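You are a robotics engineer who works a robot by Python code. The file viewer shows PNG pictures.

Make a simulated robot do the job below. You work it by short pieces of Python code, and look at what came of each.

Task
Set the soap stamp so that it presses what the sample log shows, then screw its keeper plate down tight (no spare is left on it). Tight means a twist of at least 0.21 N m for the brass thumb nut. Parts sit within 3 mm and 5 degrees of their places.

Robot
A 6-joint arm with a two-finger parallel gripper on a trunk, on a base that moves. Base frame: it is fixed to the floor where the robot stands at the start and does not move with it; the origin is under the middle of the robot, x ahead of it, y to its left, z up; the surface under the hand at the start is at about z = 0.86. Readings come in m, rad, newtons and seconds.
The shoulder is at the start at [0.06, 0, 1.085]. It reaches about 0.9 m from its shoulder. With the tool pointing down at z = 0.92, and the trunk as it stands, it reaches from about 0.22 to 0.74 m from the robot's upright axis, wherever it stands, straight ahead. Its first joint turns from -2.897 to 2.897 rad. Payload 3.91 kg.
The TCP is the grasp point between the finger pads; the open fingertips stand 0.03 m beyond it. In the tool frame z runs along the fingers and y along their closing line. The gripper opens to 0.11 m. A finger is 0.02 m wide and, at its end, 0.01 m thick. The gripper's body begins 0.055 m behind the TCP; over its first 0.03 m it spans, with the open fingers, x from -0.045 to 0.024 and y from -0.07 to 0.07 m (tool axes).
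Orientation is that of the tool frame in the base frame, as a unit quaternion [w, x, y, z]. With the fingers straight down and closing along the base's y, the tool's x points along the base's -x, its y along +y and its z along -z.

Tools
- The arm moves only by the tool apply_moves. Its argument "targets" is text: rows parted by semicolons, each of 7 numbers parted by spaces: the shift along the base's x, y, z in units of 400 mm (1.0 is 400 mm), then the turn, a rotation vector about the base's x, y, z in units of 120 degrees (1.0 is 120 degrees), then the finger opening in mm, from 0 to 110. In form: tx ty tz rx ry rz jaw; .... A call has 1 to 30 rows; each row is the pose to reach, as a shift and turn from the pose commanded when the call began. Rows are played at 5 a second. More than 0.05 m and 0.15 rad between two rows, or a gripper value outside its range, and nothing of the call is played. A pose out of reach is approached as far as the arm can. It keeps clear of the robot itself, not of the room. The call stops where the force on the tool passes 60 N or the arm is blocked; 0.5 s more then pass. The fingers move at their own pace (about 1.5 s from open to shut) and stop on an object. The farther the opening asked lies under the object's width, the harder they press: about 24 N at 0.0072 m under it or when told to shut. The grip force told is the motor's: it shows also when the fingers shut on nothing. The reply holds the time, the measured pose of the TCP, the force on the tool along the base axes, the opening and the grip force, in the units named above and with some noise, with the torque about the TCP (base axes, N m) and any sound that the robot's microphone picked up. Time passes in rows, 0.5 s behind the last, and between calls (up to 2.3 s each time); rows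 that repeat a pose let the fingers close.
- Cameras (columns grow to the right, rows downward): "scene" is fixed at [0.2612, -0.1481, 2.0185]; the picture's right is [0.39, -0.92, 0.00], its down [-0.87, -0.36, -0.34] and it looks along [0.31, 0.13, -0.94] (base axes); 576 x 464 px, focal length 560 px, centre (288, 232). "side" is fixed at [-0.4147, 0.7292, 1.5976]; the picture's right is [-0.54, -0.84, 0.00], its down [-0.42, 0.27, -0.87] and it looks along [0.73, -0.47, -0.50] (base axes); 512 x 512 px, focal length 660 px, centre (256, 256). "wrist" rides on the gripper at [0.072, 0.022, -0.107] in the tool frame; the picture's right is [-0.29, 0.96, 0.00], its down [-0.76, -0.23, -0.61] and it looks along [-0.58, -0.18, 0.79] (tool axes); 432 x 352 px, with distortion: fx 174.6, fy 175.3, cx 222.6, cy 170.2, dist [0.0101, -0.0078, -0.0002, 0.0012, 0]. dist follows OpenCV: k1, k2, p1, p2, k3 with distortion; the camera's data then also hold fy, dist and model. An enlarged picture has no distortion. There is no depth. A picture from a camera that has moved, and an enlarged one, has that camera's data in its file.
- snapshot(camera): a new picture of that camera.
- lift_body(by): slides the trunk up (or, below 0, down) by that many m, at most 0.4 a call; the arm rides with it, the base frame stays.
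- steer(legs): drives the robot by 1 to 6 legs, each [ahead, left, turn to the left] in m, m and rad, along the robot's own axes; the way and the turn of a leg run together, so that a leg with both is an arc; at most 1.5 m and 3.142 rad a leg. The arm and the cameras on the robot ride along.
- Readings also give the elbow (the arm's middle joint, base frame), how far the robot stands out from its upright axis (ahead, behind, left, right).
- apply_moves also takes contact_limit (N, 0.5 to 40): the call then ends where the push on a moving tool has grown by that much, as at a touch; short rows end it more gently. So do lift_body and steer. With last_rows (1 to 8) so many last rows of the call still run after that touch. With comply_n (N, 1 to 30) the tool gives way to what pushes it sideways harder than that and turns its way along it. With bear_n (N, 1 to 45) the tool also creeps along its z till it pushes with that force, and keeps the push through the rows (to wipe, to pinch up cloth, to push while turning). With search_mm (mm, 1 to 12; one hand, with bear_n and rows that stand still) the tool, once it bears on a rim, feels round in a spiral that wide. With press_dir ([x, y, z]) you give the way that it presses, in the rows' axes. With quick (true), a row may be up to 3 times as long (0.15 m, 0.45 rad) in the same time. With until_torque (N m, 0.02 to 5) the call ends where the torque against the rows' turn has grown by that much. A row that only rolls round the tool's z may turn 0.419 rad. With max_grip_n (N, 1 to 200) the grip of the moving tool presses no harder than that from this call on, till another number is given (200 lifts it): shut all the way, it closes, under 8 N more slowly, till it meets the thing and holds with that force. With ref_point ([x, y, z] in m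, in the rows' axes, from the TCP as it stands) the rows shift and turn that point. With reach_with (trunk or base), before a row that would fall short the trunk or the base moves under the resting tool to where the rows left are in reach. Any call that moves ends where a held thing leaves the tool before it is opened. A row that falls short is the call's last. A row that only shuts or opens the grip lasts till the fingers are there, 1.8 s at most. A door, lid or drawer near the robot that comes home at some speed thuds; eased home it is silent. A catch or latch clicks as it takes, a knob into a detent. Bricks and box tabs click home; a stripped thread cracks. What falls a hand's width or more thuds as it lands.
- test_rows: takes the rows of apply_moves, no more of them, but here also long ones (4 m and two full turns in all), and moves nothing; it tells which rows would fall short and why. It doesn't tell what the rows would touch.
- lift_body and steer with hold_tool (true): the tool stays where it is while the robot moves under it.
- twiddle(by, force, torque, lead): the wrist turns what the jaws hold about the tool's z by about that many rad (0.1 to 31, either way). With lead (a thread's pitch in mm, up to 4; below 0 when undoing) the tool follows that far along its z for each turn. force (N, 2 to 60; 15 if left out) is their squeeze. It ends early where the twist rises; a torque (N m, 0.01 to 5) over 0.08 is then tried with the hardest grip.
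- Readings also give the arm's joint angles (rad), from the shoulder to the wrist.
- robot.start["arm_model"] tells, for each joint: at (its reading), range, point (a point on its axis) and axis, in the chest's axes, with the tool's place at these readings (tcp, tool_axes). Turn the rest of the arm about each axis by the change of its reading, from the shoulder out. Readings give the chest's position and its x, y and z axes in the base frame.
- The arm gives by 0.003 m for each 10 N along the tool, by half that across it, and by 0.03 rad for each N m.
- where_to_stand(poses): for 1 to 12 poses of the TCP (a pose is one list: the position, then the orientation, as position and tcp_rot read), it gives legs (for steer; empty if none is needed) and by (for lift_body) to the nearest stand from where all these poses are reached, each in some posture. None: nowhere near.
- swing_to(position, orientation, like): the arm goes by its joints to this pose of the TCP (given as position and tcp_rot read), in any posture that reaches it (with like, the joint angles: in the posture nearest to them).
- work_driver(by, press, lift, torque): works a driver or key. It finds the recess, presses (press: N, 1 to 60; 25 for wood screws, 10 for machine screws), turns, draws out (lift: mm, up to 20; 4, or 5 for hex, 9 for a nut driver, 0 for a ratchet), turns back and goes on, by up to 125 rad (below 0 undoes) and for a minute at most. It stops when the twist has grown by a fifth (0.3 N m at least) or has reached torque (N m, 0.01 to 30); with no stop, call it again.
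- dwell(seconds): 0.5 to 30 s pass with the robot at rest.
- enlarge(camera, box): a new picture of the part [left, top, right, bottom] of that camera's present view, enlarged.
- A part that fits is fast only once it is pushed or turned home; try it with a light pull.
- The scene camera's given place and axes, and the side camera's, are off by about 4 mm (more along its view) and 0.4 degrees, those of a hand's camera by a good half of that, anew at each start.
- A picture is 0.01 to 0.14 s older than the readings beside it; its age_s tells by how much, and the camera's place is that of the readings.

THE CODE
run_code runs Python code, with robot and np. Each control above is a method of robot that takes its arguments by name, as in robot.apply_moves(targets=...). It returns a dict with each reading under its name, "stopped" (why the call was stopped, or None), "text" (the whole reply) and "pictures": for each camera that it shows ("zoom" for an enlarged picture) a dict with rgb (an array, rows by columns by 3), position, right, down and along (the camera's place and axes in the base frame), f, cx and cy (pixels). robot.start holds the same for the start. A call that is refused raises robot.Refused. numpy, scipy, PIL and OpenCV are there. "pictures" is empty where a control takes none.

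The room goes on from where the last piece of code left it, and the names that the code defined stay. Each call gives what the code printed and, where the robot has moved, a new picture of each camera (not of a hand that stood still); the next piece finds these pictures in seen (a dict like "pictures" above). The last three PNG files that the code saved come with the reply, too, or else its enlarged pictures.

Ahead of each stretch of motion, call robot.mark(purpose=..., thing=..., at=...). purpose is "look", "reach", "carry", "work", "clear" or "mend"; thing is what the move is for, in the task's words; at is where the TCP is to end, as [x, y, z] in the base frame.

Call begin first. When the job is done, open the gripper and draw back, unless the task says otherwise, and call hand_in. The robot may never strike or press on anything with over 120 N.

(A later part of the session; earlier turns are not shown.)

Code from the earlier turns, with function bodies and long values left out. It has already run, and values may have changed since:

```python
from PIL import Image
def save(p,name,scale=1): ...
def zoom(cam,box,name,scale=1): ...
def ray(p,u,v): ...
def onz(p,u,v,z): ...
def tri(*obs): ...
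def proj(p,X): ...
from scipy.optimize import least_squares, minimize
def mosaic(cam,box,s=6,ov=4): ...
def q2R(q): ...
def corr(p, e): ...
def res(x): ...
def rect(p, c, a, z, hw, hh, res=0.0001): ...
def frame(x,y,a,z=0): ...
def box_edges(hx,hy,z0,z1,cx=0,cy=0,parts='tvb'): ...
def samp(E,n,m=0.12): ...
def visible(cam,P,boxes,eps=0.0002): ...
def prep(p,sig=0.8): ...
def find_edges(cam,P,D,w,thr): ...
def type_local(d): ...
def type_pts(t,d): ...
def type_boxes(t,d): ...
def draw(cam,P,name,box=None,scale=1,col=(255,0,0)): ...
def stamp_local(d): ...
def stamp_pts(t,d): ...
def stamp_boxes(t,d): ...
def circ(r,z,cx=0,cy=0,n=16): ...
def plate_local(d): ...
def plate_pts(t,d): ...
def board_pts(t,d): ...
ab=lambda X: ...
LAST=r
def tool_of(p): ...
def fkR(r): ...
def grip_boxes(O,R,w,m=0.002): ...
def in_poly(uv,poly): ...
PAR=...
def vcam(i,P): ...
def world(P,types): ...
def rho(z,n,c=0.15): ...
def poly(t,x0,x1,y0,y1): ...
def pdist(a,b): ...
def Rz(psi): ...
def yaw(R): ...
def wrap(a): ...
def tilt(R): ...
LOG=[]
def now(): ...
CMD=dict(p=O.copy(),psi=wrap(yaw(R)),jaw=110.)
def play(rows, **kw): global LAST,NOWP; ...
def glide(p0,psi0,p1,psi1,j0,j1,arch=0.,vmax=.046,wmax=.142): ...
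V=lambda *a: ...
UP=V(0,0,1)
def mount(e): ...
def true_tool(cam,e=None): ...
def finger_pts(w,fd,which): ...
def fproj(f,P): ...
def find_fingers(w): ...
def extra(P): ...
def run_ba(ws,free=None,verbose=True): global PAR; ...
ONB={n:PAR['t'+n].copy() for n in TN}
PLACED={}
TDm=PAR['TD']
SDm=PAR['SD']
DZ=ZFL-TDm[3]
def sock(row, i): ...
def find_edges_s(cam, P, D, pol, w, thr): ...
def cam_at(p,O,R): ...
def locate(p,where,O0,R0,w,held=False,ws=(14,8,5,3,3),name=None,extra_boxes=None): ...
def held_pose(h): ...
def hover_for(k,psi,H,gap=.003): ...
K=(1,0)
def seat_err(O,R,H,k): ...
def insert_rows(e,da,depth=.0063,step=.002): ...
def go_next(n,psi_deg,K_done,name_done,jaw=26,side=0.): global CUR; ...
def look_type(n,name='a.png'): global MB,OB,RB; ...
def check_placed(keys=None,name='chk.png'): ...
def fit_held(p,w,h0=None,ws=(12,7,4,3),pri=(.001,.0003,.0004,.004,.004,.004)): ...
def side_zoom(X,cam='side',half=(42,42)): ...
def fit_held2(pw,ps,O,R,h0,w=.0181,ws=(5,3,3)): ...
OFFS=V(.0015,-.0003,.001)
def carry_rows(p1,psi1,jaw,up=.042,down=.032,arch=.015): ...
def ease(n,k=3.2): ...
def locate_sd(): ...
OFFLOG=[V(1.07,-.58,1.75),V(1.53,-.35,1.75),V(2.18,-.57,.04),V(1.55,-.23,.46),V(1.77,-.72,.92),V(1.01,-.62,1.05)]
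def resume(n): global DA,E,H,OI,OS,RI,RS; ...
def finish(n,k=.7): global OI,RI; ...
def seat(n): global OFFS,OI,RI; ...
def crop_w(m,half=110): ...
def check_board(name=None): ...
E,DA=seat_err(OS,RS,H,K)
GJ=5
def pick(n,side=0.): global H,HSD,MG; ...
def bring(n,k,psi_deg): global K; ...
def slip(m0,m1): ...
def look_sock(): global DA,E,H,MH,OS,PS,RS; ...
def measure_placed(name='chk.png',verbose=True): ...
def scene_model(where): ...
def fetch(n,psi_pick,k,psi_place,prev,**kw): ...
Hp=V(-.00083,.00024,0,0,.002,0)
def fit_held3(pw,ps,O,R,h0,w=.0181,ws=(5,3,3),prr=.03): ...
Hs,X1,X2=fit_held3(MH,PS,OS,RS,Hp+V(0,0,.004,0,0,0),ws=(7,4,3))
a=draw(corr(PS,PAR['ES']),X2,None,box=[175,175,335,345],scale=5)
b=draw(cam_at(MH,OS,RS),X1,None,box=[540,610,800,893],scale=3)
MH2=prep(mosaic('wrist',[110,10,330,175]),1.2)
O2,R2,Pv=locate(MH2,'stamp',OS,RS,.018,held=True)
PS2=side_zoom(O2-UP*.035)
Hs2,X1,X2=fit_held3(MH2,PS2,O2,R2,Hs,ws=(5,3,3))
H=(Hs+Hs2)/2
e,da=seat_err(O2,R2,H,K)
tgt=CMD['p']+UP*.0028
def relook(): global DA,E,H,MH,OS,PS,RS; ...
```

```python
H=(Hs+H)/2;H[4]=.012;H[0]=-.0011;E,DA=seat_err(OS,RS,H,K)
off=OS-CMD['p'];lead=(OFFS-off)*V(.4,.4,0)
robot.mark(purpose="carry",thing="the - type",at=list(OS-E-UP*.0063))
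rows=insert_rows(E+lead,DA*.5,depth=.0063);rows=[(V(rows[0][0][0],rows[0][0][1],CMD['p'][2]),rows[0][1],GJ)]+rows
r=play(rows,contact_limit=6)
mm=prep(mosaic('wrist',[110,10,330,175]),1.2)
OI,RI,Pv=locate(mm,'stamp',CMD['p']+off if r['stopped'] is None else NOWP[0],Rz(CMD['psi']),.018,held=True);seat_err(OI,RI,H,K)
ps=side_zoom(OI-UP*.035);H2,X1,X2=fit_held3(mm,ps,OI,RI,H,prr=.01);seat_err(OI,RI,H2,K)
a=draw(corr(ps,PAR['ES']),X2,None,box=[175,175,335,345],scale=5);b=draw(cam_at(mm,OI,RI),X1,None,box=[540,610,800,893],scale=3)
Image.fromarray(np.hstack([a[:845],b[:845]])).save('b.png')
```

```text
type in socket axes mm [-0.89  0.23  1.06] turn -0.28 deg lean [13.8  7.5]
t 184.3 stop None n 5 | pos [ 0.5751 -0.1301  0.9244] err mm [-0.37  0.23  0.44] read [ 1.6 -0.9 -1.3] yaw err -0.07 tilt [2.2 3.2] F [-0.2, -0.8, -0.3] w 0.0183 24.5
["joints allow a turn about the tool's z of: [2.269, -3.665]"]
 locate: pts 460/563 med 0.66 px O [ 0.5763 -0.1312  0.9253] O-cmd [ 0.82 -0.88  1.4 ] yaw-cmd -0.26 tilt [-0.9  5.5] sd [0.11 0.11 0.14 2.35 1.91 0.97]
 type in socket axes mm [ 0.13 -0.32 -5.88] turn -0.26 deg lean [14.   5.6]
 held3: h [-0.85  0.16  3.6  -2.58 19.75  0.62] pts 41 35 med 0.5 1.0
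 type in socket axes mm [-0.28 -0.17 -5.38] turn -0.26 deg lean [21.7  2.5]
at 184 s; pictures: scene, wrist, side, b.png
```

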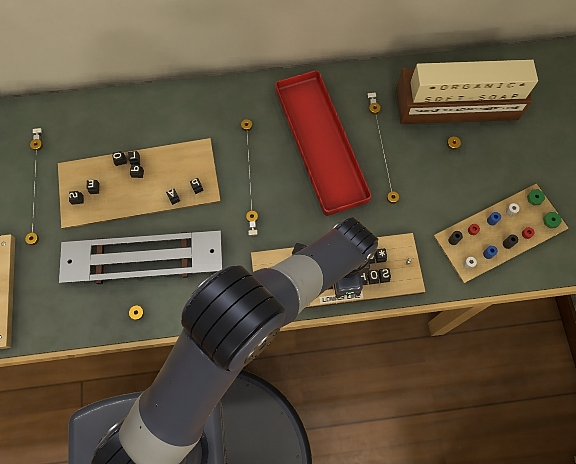

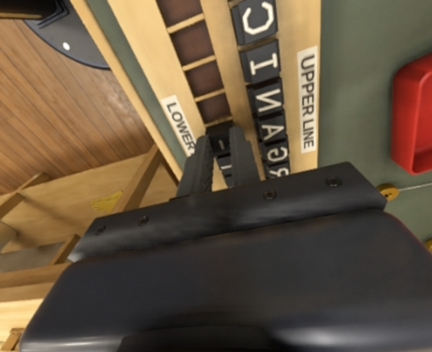

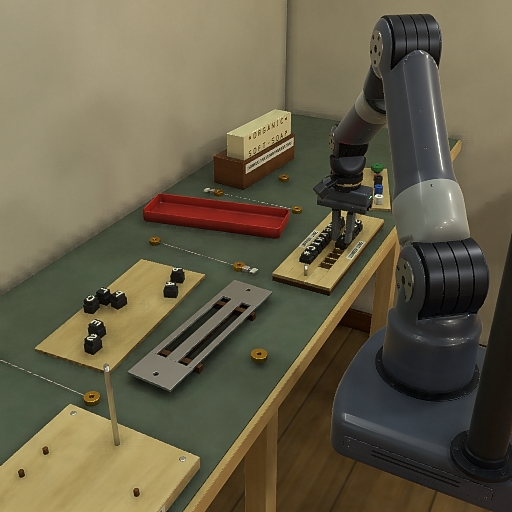

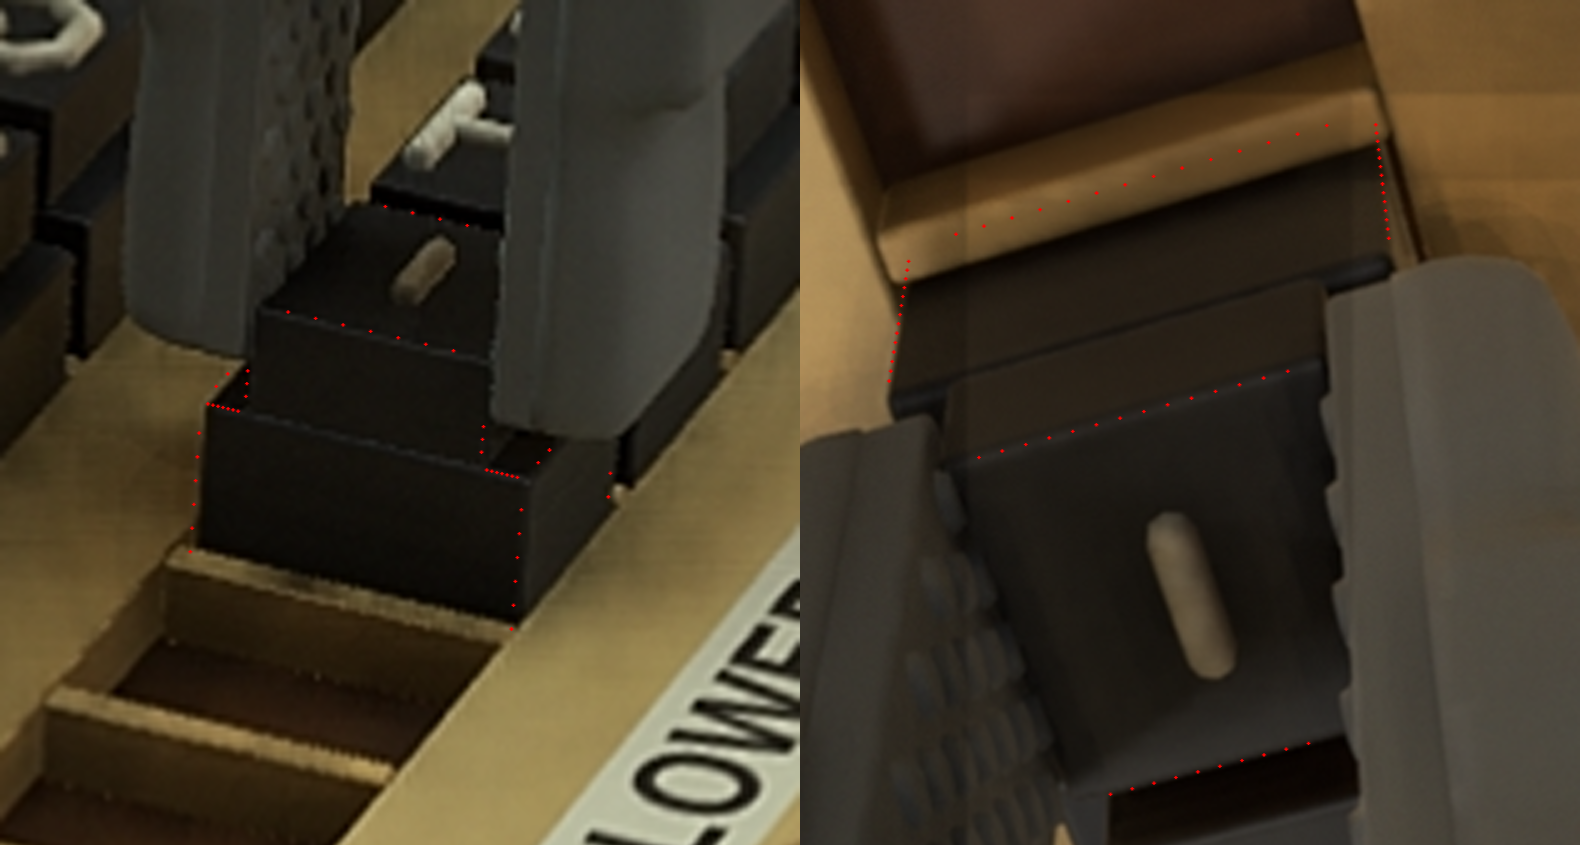

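```python
def carry_rows(p1,psi1,jaw,up=.044,down=.033,arch=.012):
    p0,psi0=CMD['p'],CMD['psi']
    rows=[(p0+UP*z,psi0,CMD['jaw']) for z in(.006,.022,up)]
    rows+=glide(p0+UP*up,psi0,p1+UP*down,psi1,jaw,jaw,arch=arch)
    return rows+[(p1+UP*down*f,psi1,jaw) for f in(.55,.22,.06,0)]
def bring(n,k,psi_deg):
    global K
    K=k;psi=PAR['ST'][2]-np.pi/2;psi+=np.round((np.radians(psi_deg)-psi)/np.pi)*np.pi
    p1=hover_for(k,psi,H,.0045)
    robot.mark(purpose="carry",thing="the %s type"%n[0],at=list(p1-UP*.0105))
    r=play(carry_rows(p1-OFFS,psi,GJ));assert r['stopped'] is None and r['gripper_width']>.017
    return look_sock()
def seat(n):
    global OI,RI,OFFS
    off=OS-CMD['p'];OFFLOG.append(off*1000);m=np.mean(OFFLOG[-6:],0)/1000
    lead=(m-off)*V(.6,.6,.2)
    assert np.abs(E[:2]).max()<.0018 and .0005<E[2]<.007 and abs(DA)<.02
    robot.mark(purpose="carry",thing="the %s type"%n[0],at=list(OS-E-UP*.0063))
    r=play(insert_rows(E+lead,DA*.7),contact_limit=6)
    mm=prep(mosaic('wrist',[110,10,330,175]),1.2)
    OI,RI,Pv=locate(mm,'stamp',CMD['p']+off if r['stopped'] is None else NOWP[0],Rz(CMD['psi']),.018,held=True)
    e,da=seat_err(OI,RI,H,K)
    ok=r['stopped'] is None and e[2]<-.0052 and abs(r['wrist_force'][2])<5
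    if ok:OFFLOG.append((OI-CMD['p'])*1000);OFFS=np.mean(OFFLOG[-6:],0)/1000
    draw(cam_at(mm,OI,RI),Pv,'c.png',box=[400,500,900,990],scale=1.2)
    return ok
insert_rows.__defaults__=(.0064,.002)
fetch('S1',30,(-1,5),-60,'-')
```

```text
t 189.7 stop None n 20 | pos [0.5309 0.4674 0.9375] err mm [ 1.23 -1.95  1.5 ] read [ 0.3  1.3 -0.1] yaw err -0.11 tilt [-3.8 -3.5] F [0.0, 0.2, -0.7] w 0.0258 0.1
["joints allow a turn about the tool's z of: [2.618, -3.316]"]
 locate: pts 146/172 med 0.19 px O [0.5303 0.468  0.938 ] O-cmd [ 0.59 -1.35  1.96] yaw-cmd -0.09 tilt [ 0.2 -0.1] sd [0.27 0.26 0.35 3.61 3.73 1.38]
 type top in tool axes mm [-0.36  0.42 43.4 ]

t 191.0 stop None n 3 | pos [0.5303 0.4686 0.9163] err mm [ 0.54 -1.02  1.32] read [1.1 0.1 0.3] yaw err -0.1 tilt [-5.4  0.5] F [1.4, 0.3, 0.0] w 0.018 23.9
["joints allow a turn about the tool's z of: [2.618, -3.316]"]
 locate: pts 89/89 med 0.15 px O [0.5302 0.4681 0.9166] O-cmd [ 0.51 -1.51  1.61] yaw-cmd -0.16 tilt [-0.5  0.2] sd [0.21 0.19 0.37 3.69 3.97 1.33]
 expected in tool [-0.35  0.32 48.32]
 held: h [-0.39  0.28 -0.2  -0.7   2.77  0.77] bottom [-0.33  0.3  48.29] [(14, 0.2), (14, -2.9), (10, 0.8), (14, -0.1), (14, 0.1)]
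t 196.3 stop None n 22 | pos [ 0.5638 -0.1116  0.9315] err mm [ 0.6  -1.45  1.7 ] read [ 0.9  1.6 -0.1] yaw err -0.26 tilt [0.5 3.6] F [0.6, -0.4, 0.2] w 0.018 23.6
["joints allow a turn about the tool's z of: [2.269, -3.665]"]
 locate: pts 486/602 med 0.83 px O [ 0.5639 -0.1109  0.9317] O-cmd [ 0.75 -0.82  1.92] yaw-cmd -0.22 tilt [-4.   3.6] sd [0.13 0.13 0.14 2.41 2.1  1.  ]
 slip px [0. 0.] 0.97
 held2: h [-0.26  0.25 -0.31 -0.16  1.39  0.43] sd [0.18 0.11 0.32] pts 49 45 med 0.44 1.02
 type in socket axes mm [-0.06 -0.68  4.89] turn -0.24 deg lean [-0.3  4.9]
 type in socket axes mm [-0.01 -0.65  4.84] turn -0.25 deg lean [0.4 4.7]
at 196 s; pictures: scene, wrist, side, a.png, b.png
```

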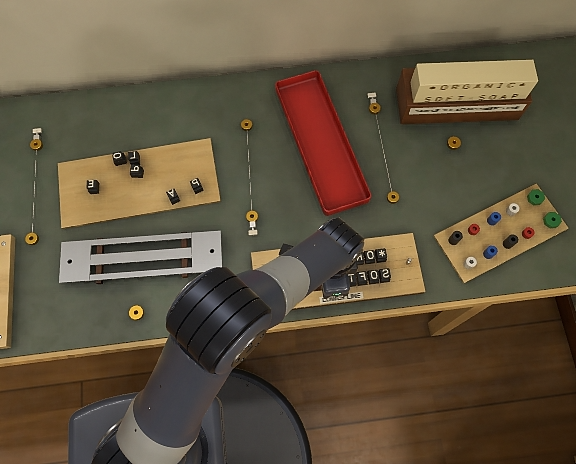

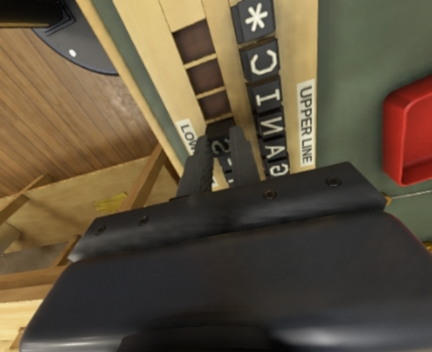

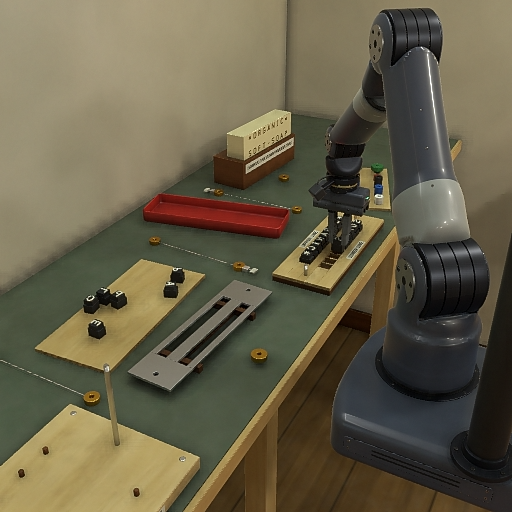

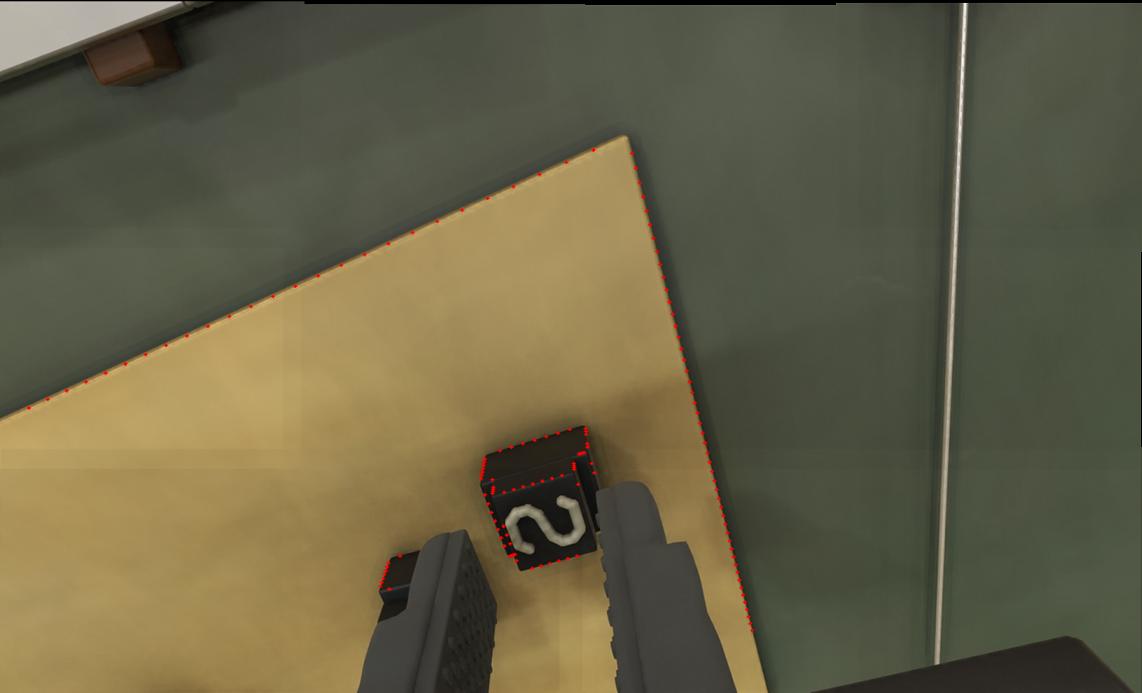

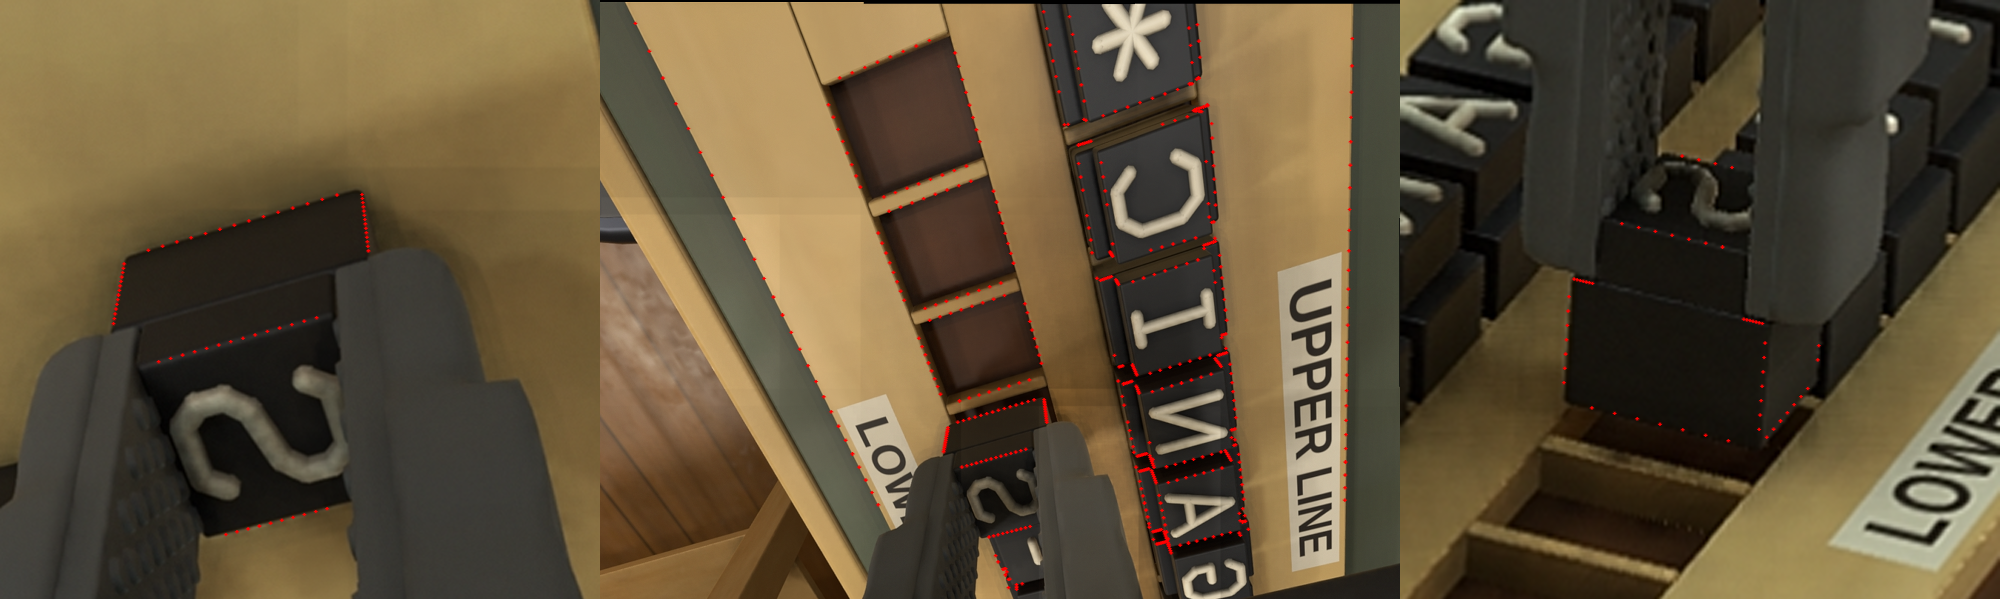

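```python
assert seat('S1')
OFFB=V(.0005,-.001,.0013)
go_next('O2',38.5,K,'S1',jaw=24,side=.0009);measure_placed()
for m in('L','P1'):print(m,RB.T@(V(*ONB[m][:2],TDm[5])-OB)*1000)
```

```text
t 198.0 stop None n 6 | pos [ 0.5629 -0.1124  0.9219] err mm [-0.63 -2.46  3.31] read [ 1.2  1.8 -2.1] yaw err 0.02 tilt [1.4 5. ] F [-1.1, 1.3, 1.5] w 0.018 23.9
["joints allow a turn about the tool's z of: [2.269, -3.665]"]
 locate: pts 436/542 med 0.83 px O [ 0.5645 -0.1112  0.9208] O-cmd [ 0.91 -1.24  2.18] yaw-cmd 0.08 tilt [-3.9  3.2] sd [0.11 0.11 0.15 2.58 2.15 1.06]
 type in socket axes mm [ 0.49 -0.3  -6.09] turn 0.23 deg lean [0.3 4.3]
t 202.5 stop None n 19 | pos [0.651  0.4288 0.938 ] err mm [0.11 0.46 2.26] read [ 0.9 -0.7 -2.1] yaw err -0.07 tilt [-3.6 -2.2] F [0.5, -0.9, 0.3] w 0.024 0.1
["joints allow a turn about the tool's z of: [2.967, -2.967]"]
 locate: pts 349/457 med 0.76 px O [0.6512 0.4284 0.9368] O-cmd [0.34 0.06 1.09] yaw-cmd -0.10 tilt [-4.  -3.1] sd [0.16 0.16 0.16 2.74 2.39 1.03]
 type top in tool axes mm [ 0.52 -1.62 42.23]
*1 [0.  0.3] 0.9; O1 [-0.5 -0.4] 1.1; R [-0.5 -0.5] 0.9; G [0.2 0.3] 1.2; A1 [ 0.  -0.4] 0.6; N [-0.1 -0.4] 0.6; I [-0.2 -0.4] 0.7; C [-0.4  0. ] -2.9; *2 [-0.3 -0.4] -1.1; S2 [-0.2  0.5] 0.3; O3 [-0.5  0.5] 0.5; F [-0.4  0.3] 1.0; T [ 0.  -0.2] 0.7; - [ 0.2 -0.3] 0.5; S1 [ 0.5 -0.2] 0.8; 
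L [  8.4986 -34.67    42.4013]
P1 [ 42.5339 -33.3251  42.395 ]
at 203 s; pictures: scene, wrist, side, c.png, a.png, chk.png
```

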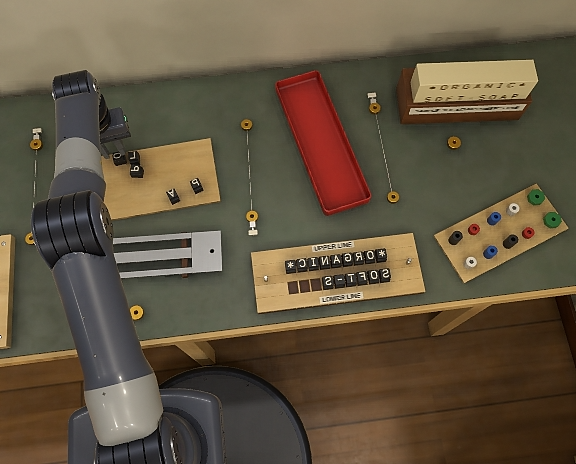

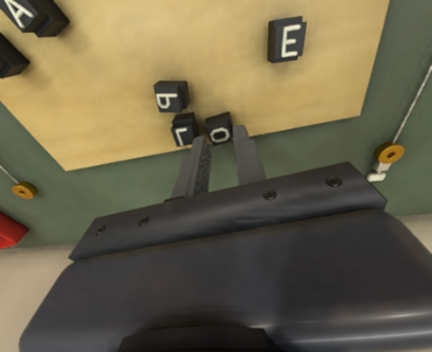

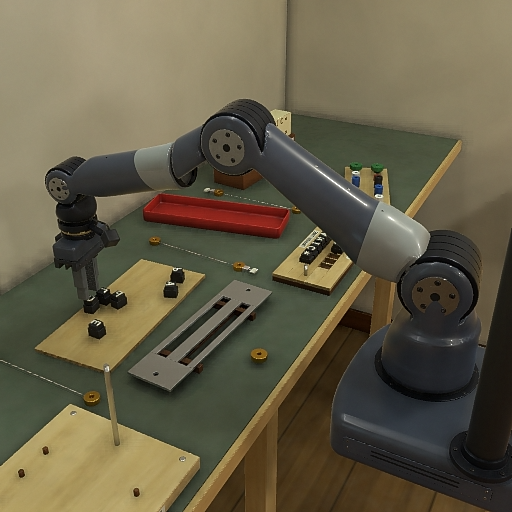

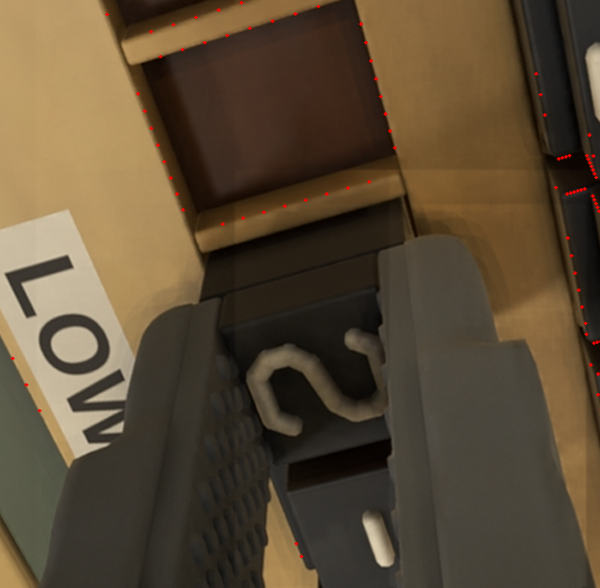

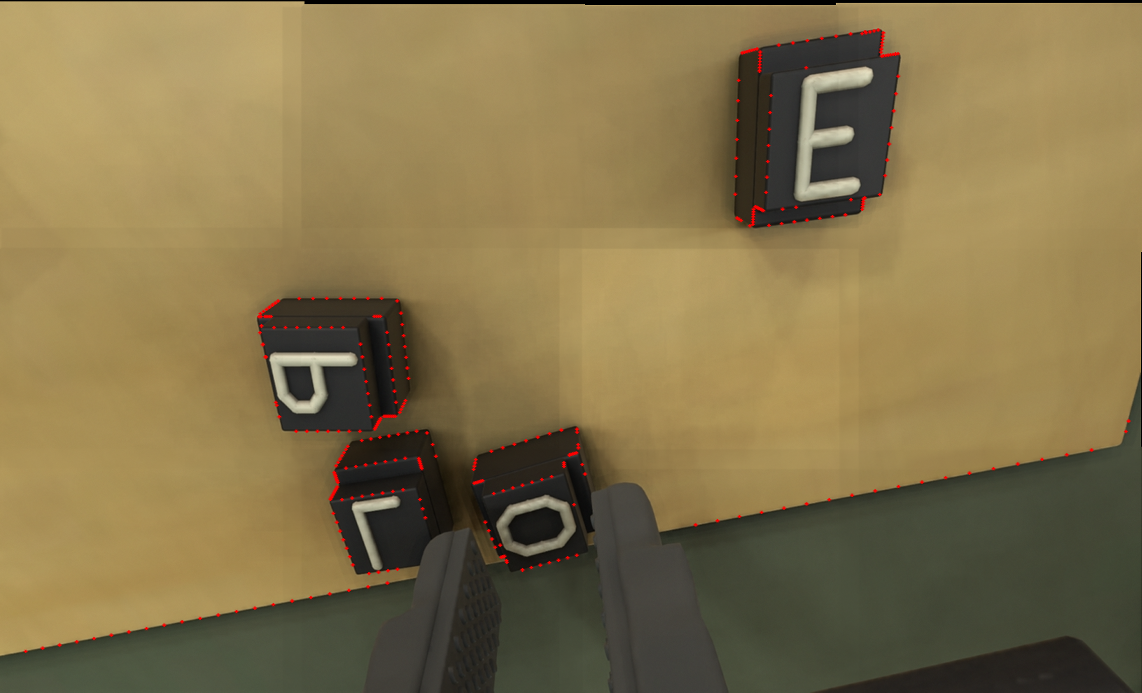

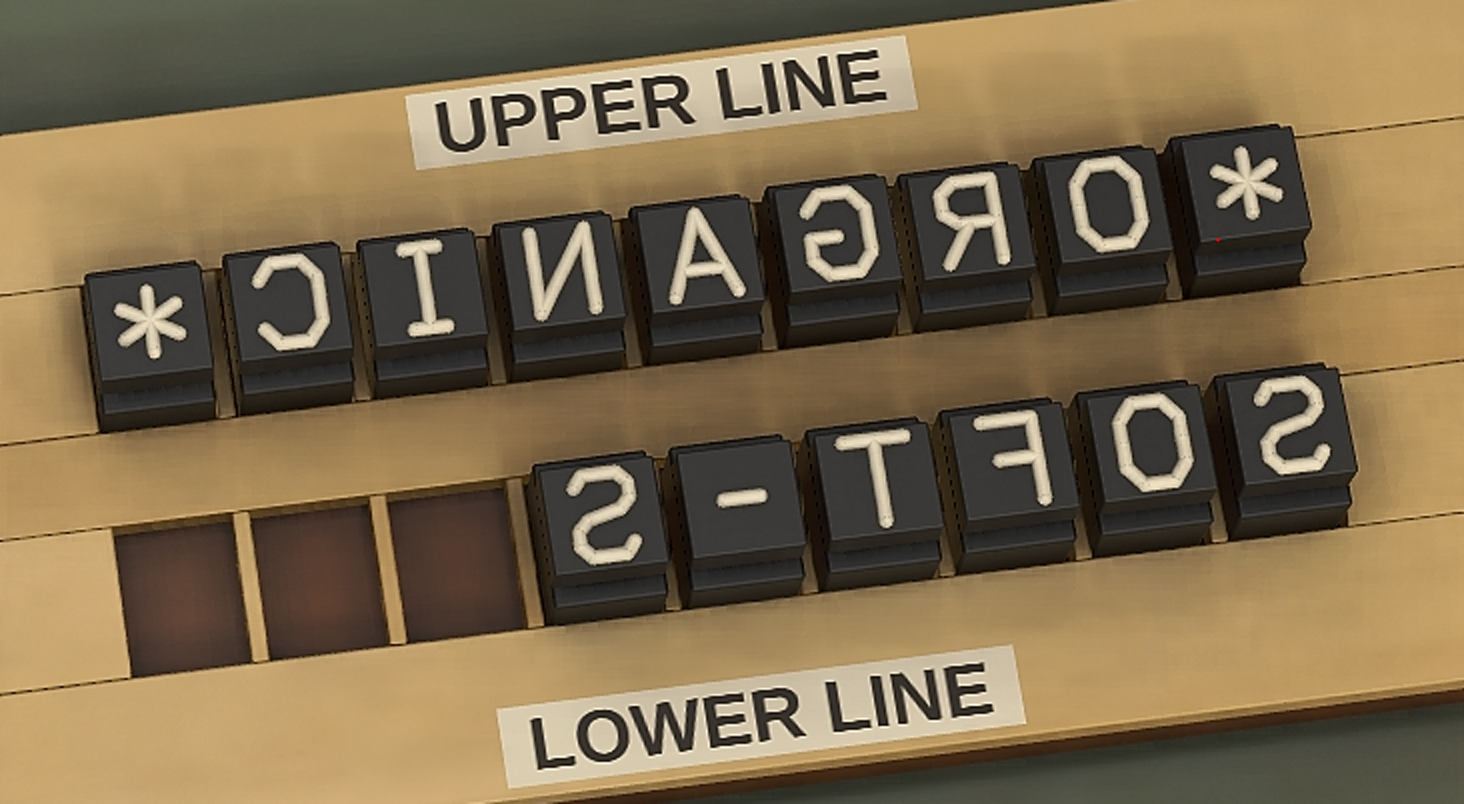

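```python
a=pick('O2',.0008);b=bring('O2',(-1,6),-60);Image.fromarray(np.hstack([a[:599],b])).save('b.png');check_board()
```

```text
t 204.5 stop None n 3 | pos [0.6517 0.4262 0.9172] err mm [ 0.75 -1.54  2.1 ] read [ 1.4 -0.4 -0.3] yaw err -0.17 tilt [-5.  -3.6] F [0.5, 0.1, -0.3] w 0.0178 24.2
["joints allow a turn about the tool's z of: [2.967, -2.967]"]
 locate: pts 286/344 med 0.81 px O [0.6513 0.4266 0.9163] O-cmd [ 0.32 -1.2   1.14] yaw-cmd -0.22 tilt [-5.2 -3.8] sd [0.11 0.11 0.14 2.66 2.26 0.98]
 expected in tool [-0.55  0.02 48.02]
 held: h [0.04 0.15 0.07 0.12 0.2  0.49] bottom [ 0.05  0.15 48.57] [(14, 0.0), (14, 0.3), (11, 0.1), (14, -0.5), (14, 0.4)]
t 210.1 stop None n 22 | pos [ 0.551  -0.0909  0.9308] err mm [-0.62 -1.27  0.87] read [1.3 1.2 0.8] yaw err 0.06 tilt [-0.5  2.1] F [0.1, 0.2, 0.2] w 0.0178 24.0
["joints allow a turn about the tool's z of: [2.269, -3.665]"]
 locate: pts 405/518 med 0.76 px O [ 0.5524 -0.0905  0.9317] O-cmd [ 0.81 -0.89  1.72] yaw-cmd 0.02 tilt [-4.6  2.8] sd [0.14 0.14 0.15 2.57 2.2  1.19]
 slip px [0. 1.] 0.96
 held2: h [ 0.34  0.17 -0.67  0.15  1.96  0.18] sd [0.21 0.13 0.32] pts 47 49 med 0.46 1.53
 type in socket axes mm [-0.09 -0.51  5.19] turn 0.01 deg lean [-0.6  4.9]
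 type in socket axes mm [ 0.19 -0.53  4.56] turn -0.01 deg lean [-2.1  4.8]
L [-0.  -0.  -0.1]; P1 [0.  0.  0.5]; E [ 0.  -0.  -0.2]; P2 [-0.   0.  -0.2]; A2 [-0.  -0.   0.2];
at 210 s; pictures: scene, wrist, side, b.png
```

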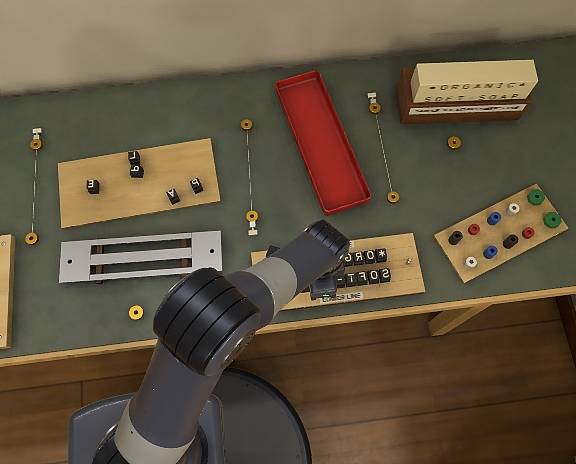

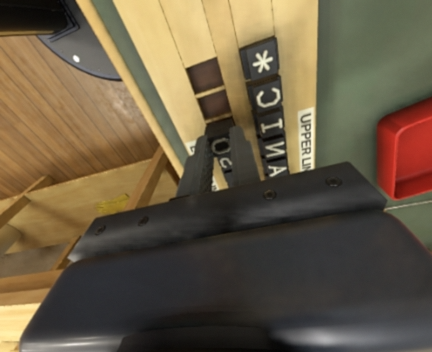

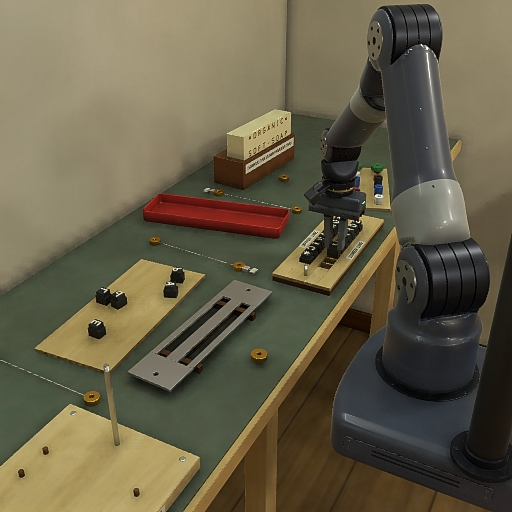

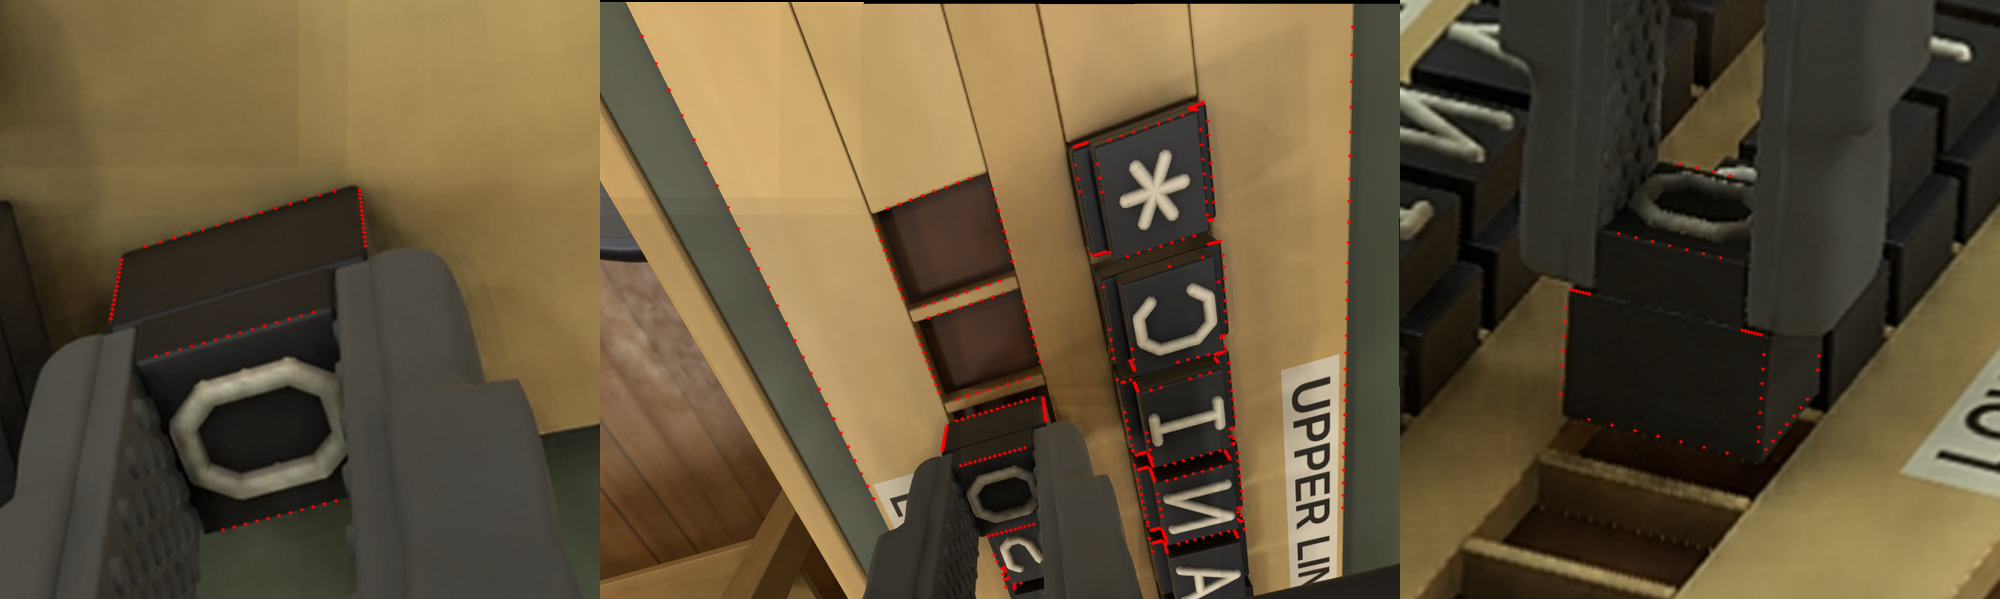

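```python
H=V(.0003,.00017,-.00055,0,.001,0);E,DA=seat_err(OS,RS,H,K)
assert seat('O2')
fetch('A2',-40,(-1,7),120,'O2')
```

```text
type in socket axes mm [-0.04 -0.51  5.07] turn 0.02 deg lean [-1.5  4.7]
t 211.8 stop None n 6 | pos [ 0.5519 -0.0894  0.9207] err mm [-0.06  0.14  2.3 ] read [ 2.  -0.4 -1.3] yaw err 0.12 tilt [-0.5  0.4] F [0.6, -0.1, 1.1] w 0.0178 23.9
["joints allow a turn about the tool's z of: [2.269, -3.665]"]
 locate: pts 340/460 med 0.73 px O [ 0.5531 -0.09    0.9205] O-cmd [ 1.16 -0.54  2.11] yaw-cmd 0.03 tilt [-4.   2.2] sd [0.12 0.11 0.15 2.73 2.12 1.22]
 type in socket axes mm [-0.09  0.38 -6.04] turn 0.02 deg lean [-1.4  3.9]
t 216.0 stop None n 15 | pos [0.6163 0.2729 0.9385] err mm [ 0.3  -1.59  2.83] read [-0.6  0.4 -1.5] yaw err -0.08 tilt [-2.4  0.6] F [-0.4, 0.2, -0.9] w 0.0259 0.0
["joints allow a turn about the tool's z of: [1.745, -4.014]"]
 locate: pts 219/288 med 0.46 px O [0.6169 0.2731 0.9367] O-cmd [ 0.92 -1.39  0.97] yaw-cmd -0.21 tilt [-3. -0.] sd [0.16 0.2  0.2  2.59 1.98 1.13]
 type top in tool axes mm [ 0.65  0.12 42.1 ]

t 217.3 stop None n 3 | pos [0.6161 0.2729 0.9162] err mm [ 0.32 -1.87  1.01] read [1.1 0.5 0. ] yaw err 0.24 tilt [-3.3  3.1] F [-0.1, -0.1, 0.6] w 0.0181 23.6
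["joints allow a turn about the tool's z of: [1.745, -4.014]"]
 locate: pts 96/119 med 0.42 px O [0.6163 0.2733 0.9167] O-cmd [ 0.53 -1.38  1.51] yaw-cmd 0.08 tilt [-3.2 -0.4] sd [0.32 0.19 0.32 3.61 3.25 2.79]
 expected in tool [ 0.1   0.36 48.43]
 held: h [ 0.28  0.22  0.12 -0.28  3.39  0.6 ] bottom [ 0.35  0.23 48.61] [(14, 0.3), (14, -3.4), (11, 0.7), (14, -0.2), (12, 0.2)]
t 224.1 stop None n 29 | pos [ 0.5385 -0.0686  0.9306] err mm [-1.28 -0.43  0.77] read [ 1.7 -0.2 -0.5] yaw err -0.13 tilt [-0.  -0.9] F [-0.3, 0.1, -0.4] w 0.0181 23.9
["joints allow a turn about the tool's z of: [5.411, -0.524]"]
 locate: pts 503/688 med 0.93 px O [ 0.5404 -0.0693  0.9312] O-cmd [ 0.66 -1.12  1.34] yaw-cmd -0.09 tilt [0.5 1.5] sd [0.12 0.13 0.18 2.47 2.56 1.09]
 slip px [1. 1.] 0.93
 held2: h [ 0.69  0.47 -0.41 -0.74 -1.24  1.68] sd [0.14 0.13 0.2 ] pts 30 48 med 0.51 0.94
 type in socket axes mm [ 0.43 -0.78  4.43] turn -0.19 deg lean [2.4 1.7]
 type in socket axes mm [ 0.27 -0.65  4.17] turn -0.16 deg lean [0.1 1.5]
at 224 s; pictures: scene, wrist, side, c.png, a.png, b.png
```

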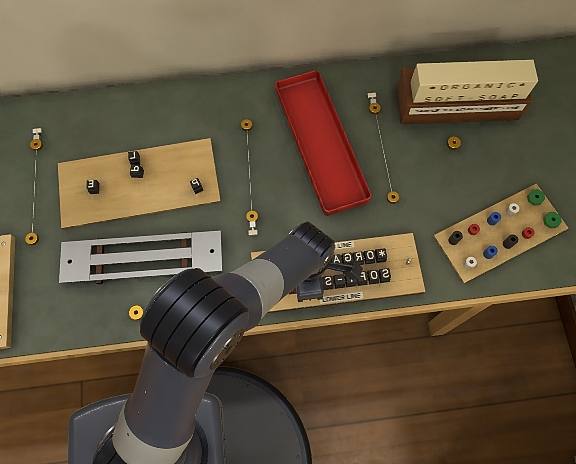

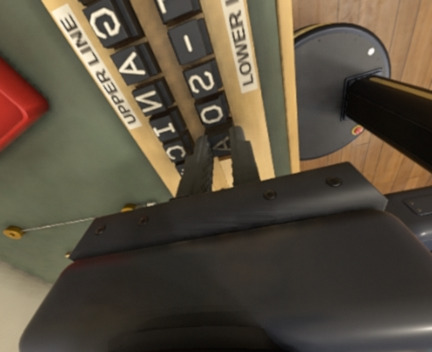

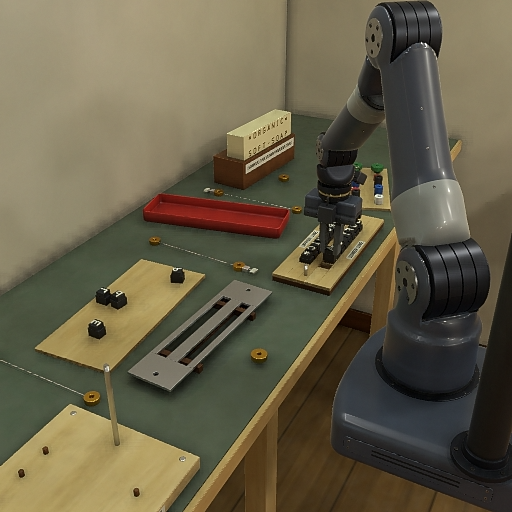

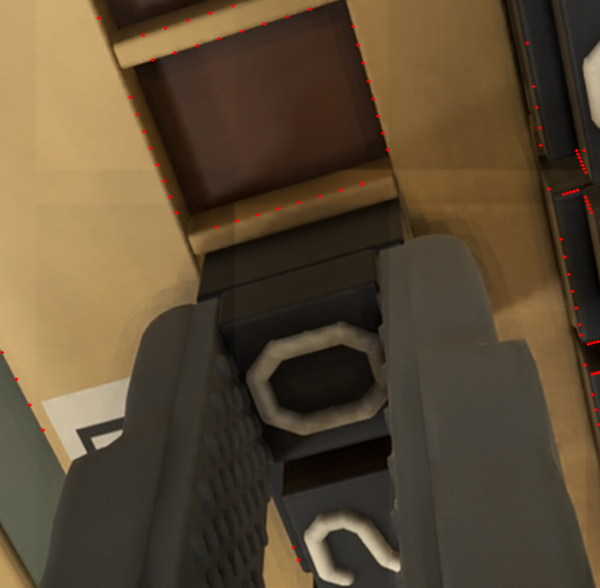

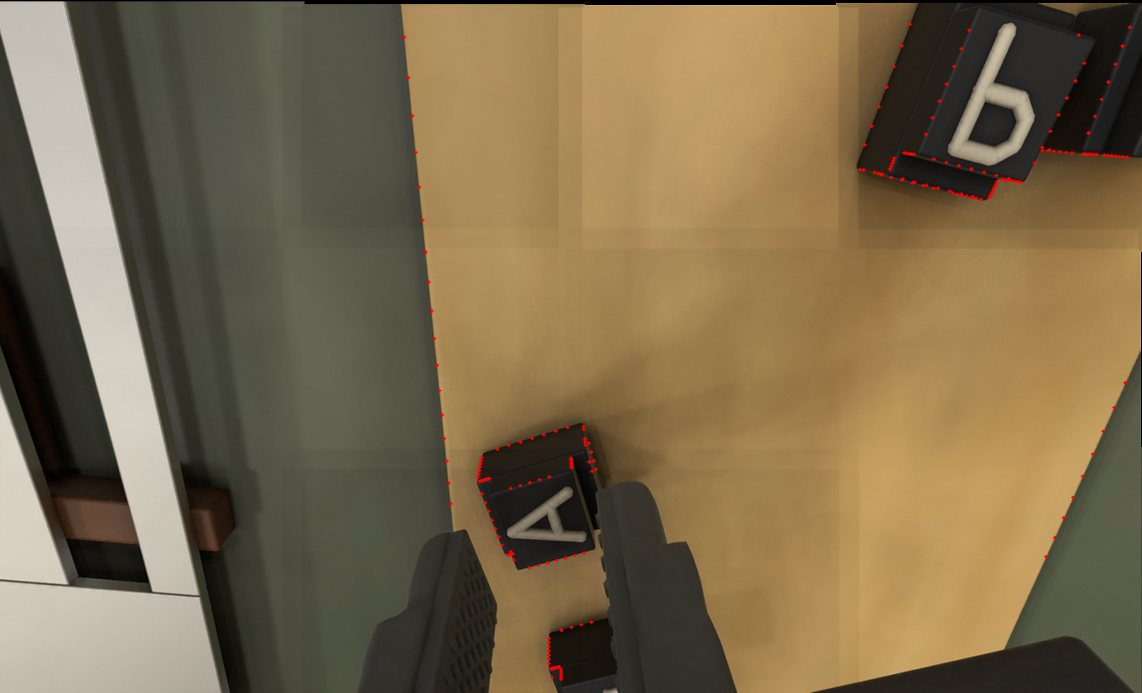

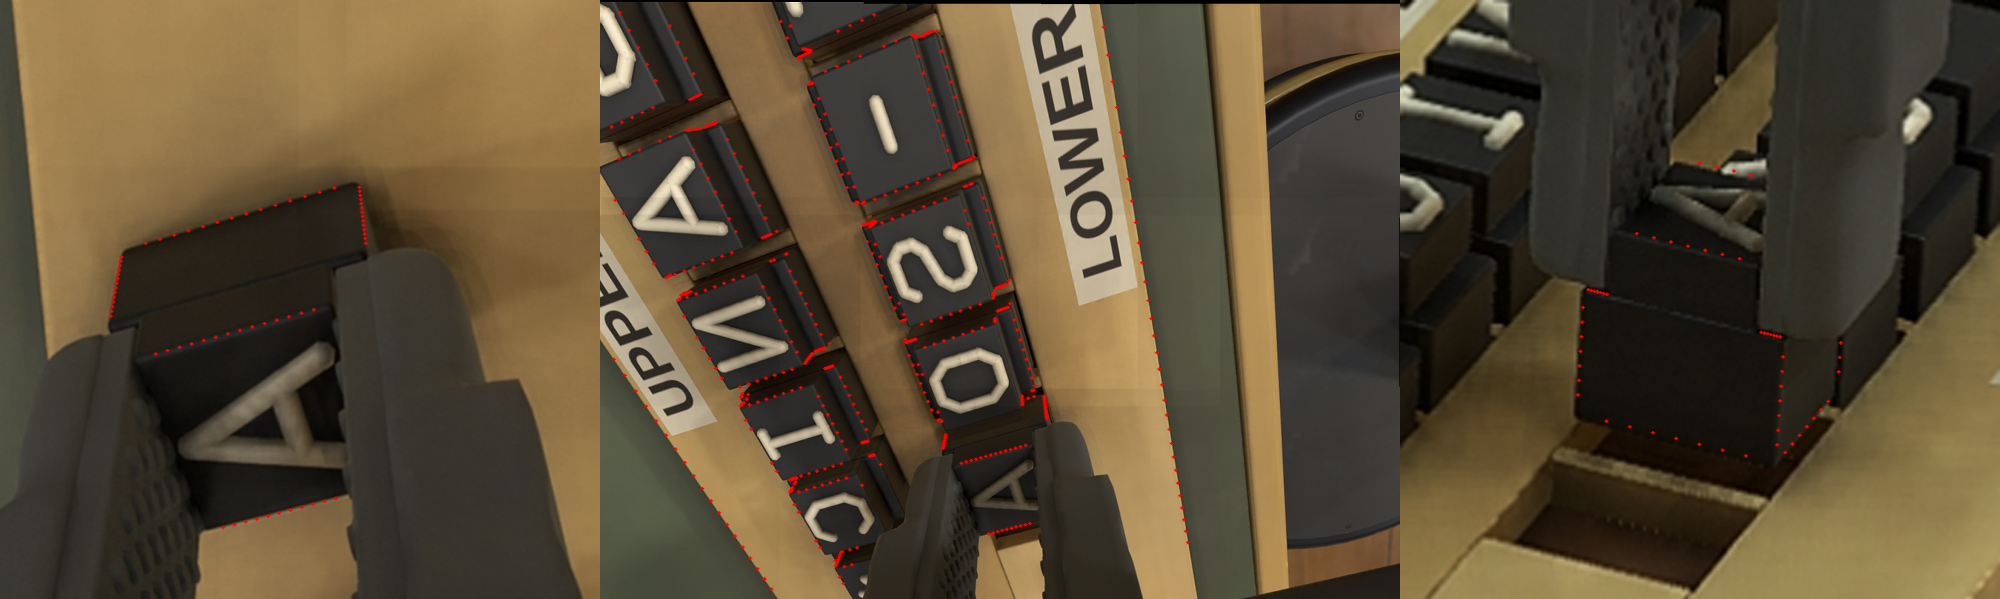

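```python
H=V(.00033,.00025,.00005,0,.002,0);E,DA=seat_err(OS,RS,H,K)
assert seat('A2')
fetch('P2',140,(-1,8),120,'A2')
```

```text
type in socket axes mm [ 0.14 -0.54  3.97] turn -0.09 deg lean [-0.8  1. ]
t 225.7 stop None n 6 | pos [ 0.5408 -0.0678  0.9209] err mm [0.81 0.1  1.53] read [ 0.1 -0.5  1. ] yaw err -0.19 tilt [-1.9  0.5] F [-1.3, -1.1, 0.8] w 0.0181 23.3
["joints allow a turn about the tool's z of: [5.411, -0.524]"]
 locate: pts 496/650 med 0.89 px O [ 0.5411 -0.0684  0.9212] O-cmd [ 1.05 -0.53  1.87] yaw-cmd -0.15 tilt [-0.5  2.2] sd [0.1  0.1  0.17 2.47 2.64 1.04]
 type in socket axes mm [-0.26  0.4  -5.97] turn -0.08 deg lean [-1.3  2.1]
t 229.7 stop None n 14 | pos [0.659  0.2364 0.9351] err mm [ 0.33 -1.93 -0.59] read [1.5 0.4 1.2] yaw err 0.21 tilt [-5.4  1.2] F [-0.4, 0.1, 0.3] w 0.0262 0.0
["joints allow a turn about the tool's z of: [5.061, -0.873]"]
 locate: pts 162/178 med 0.53 px O [0.6594 0.2368 0.9359] O-cmd [ 0.77 -1.52  0.22] yaw-cmd 0.09 tilt [-2.  2.] sd [0.26 0.23 0.33 3.15 3.21 1.53]
 type top in tool axes mm [-0.53 -0.35 41.35]

t 231.0 stop None n 3 | pos [0.6584 0.2377 0.917 ] err mm [-0.13 -0.83  1.57] read [ 1.8 -1.  -0.8] yaw err 0.16 tilt [-5.6  2.2] F [-0.2, -0.3, -0.3] w 0.0181 24.2
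["joints allow a turn about the tool's z of: [5.061, -0.873]"]
 locate: pts 77/80 med 0.38 px O [0.6591 0.2376 0.9168] O-cmd [ 0.6  -0.93  1.33] yaw-cmd 0.09 tilt [ 0.1 -0.4] sd [0.31 0.21 0.4  3.84 3.83 1.44]
 expected in tool [ 0.23  0.25 48.56]
 held: h [ 0.12  0.18  0.13  0.19  1.52 -0.14] bottom [ 0.15  0.18 48.62] [(14, -0.1), (11, -1.0), (11, 0.7), (14, -1.7), (14, -0.1)]
t 235.3 stop None n 17 | pos [ 0.5278 -0.0489  0.9307] err mm [-0.13 -1.39  0.79] read [-0.4 -0.9  0.2] yaw err -0.11 tilt [-1.4 -0.2] F [-0.8, 0.3, -0.3] w 0.0181 23.9
["joints allow a turn about the tool's z of: [5.236, -0.524]"]
 locate: pts 483/683 med 0.98 px O [ 0.5288 -0.0486  0.9314] O-cmd [ 0.87 -1.11  1.49] yaw-cmd 0.01 tilt [-0.2  1.2] sd [0.14 0.14 0.19 2.66 2.76 1.13]
 slip px [ 1. -1.] 0.96
 held2: h [ 0.32  0.48 -0.01 -0.56 -1.1   1.97] sd [0.12 0.12 0.17] pts 33 49 med 0.55 1.1
 type in socket axes mm [ 0.33 -0.52  4.27] turn -0.10 deg lean [1.5 1.7]
 type in socket axes mm [ 0.26 -0.36  4.2 ] turn -0.04 deg lean [0.2 1.3]
at 235 s; pictures: scene, wrist, side, c.png, a.png, b.png
```

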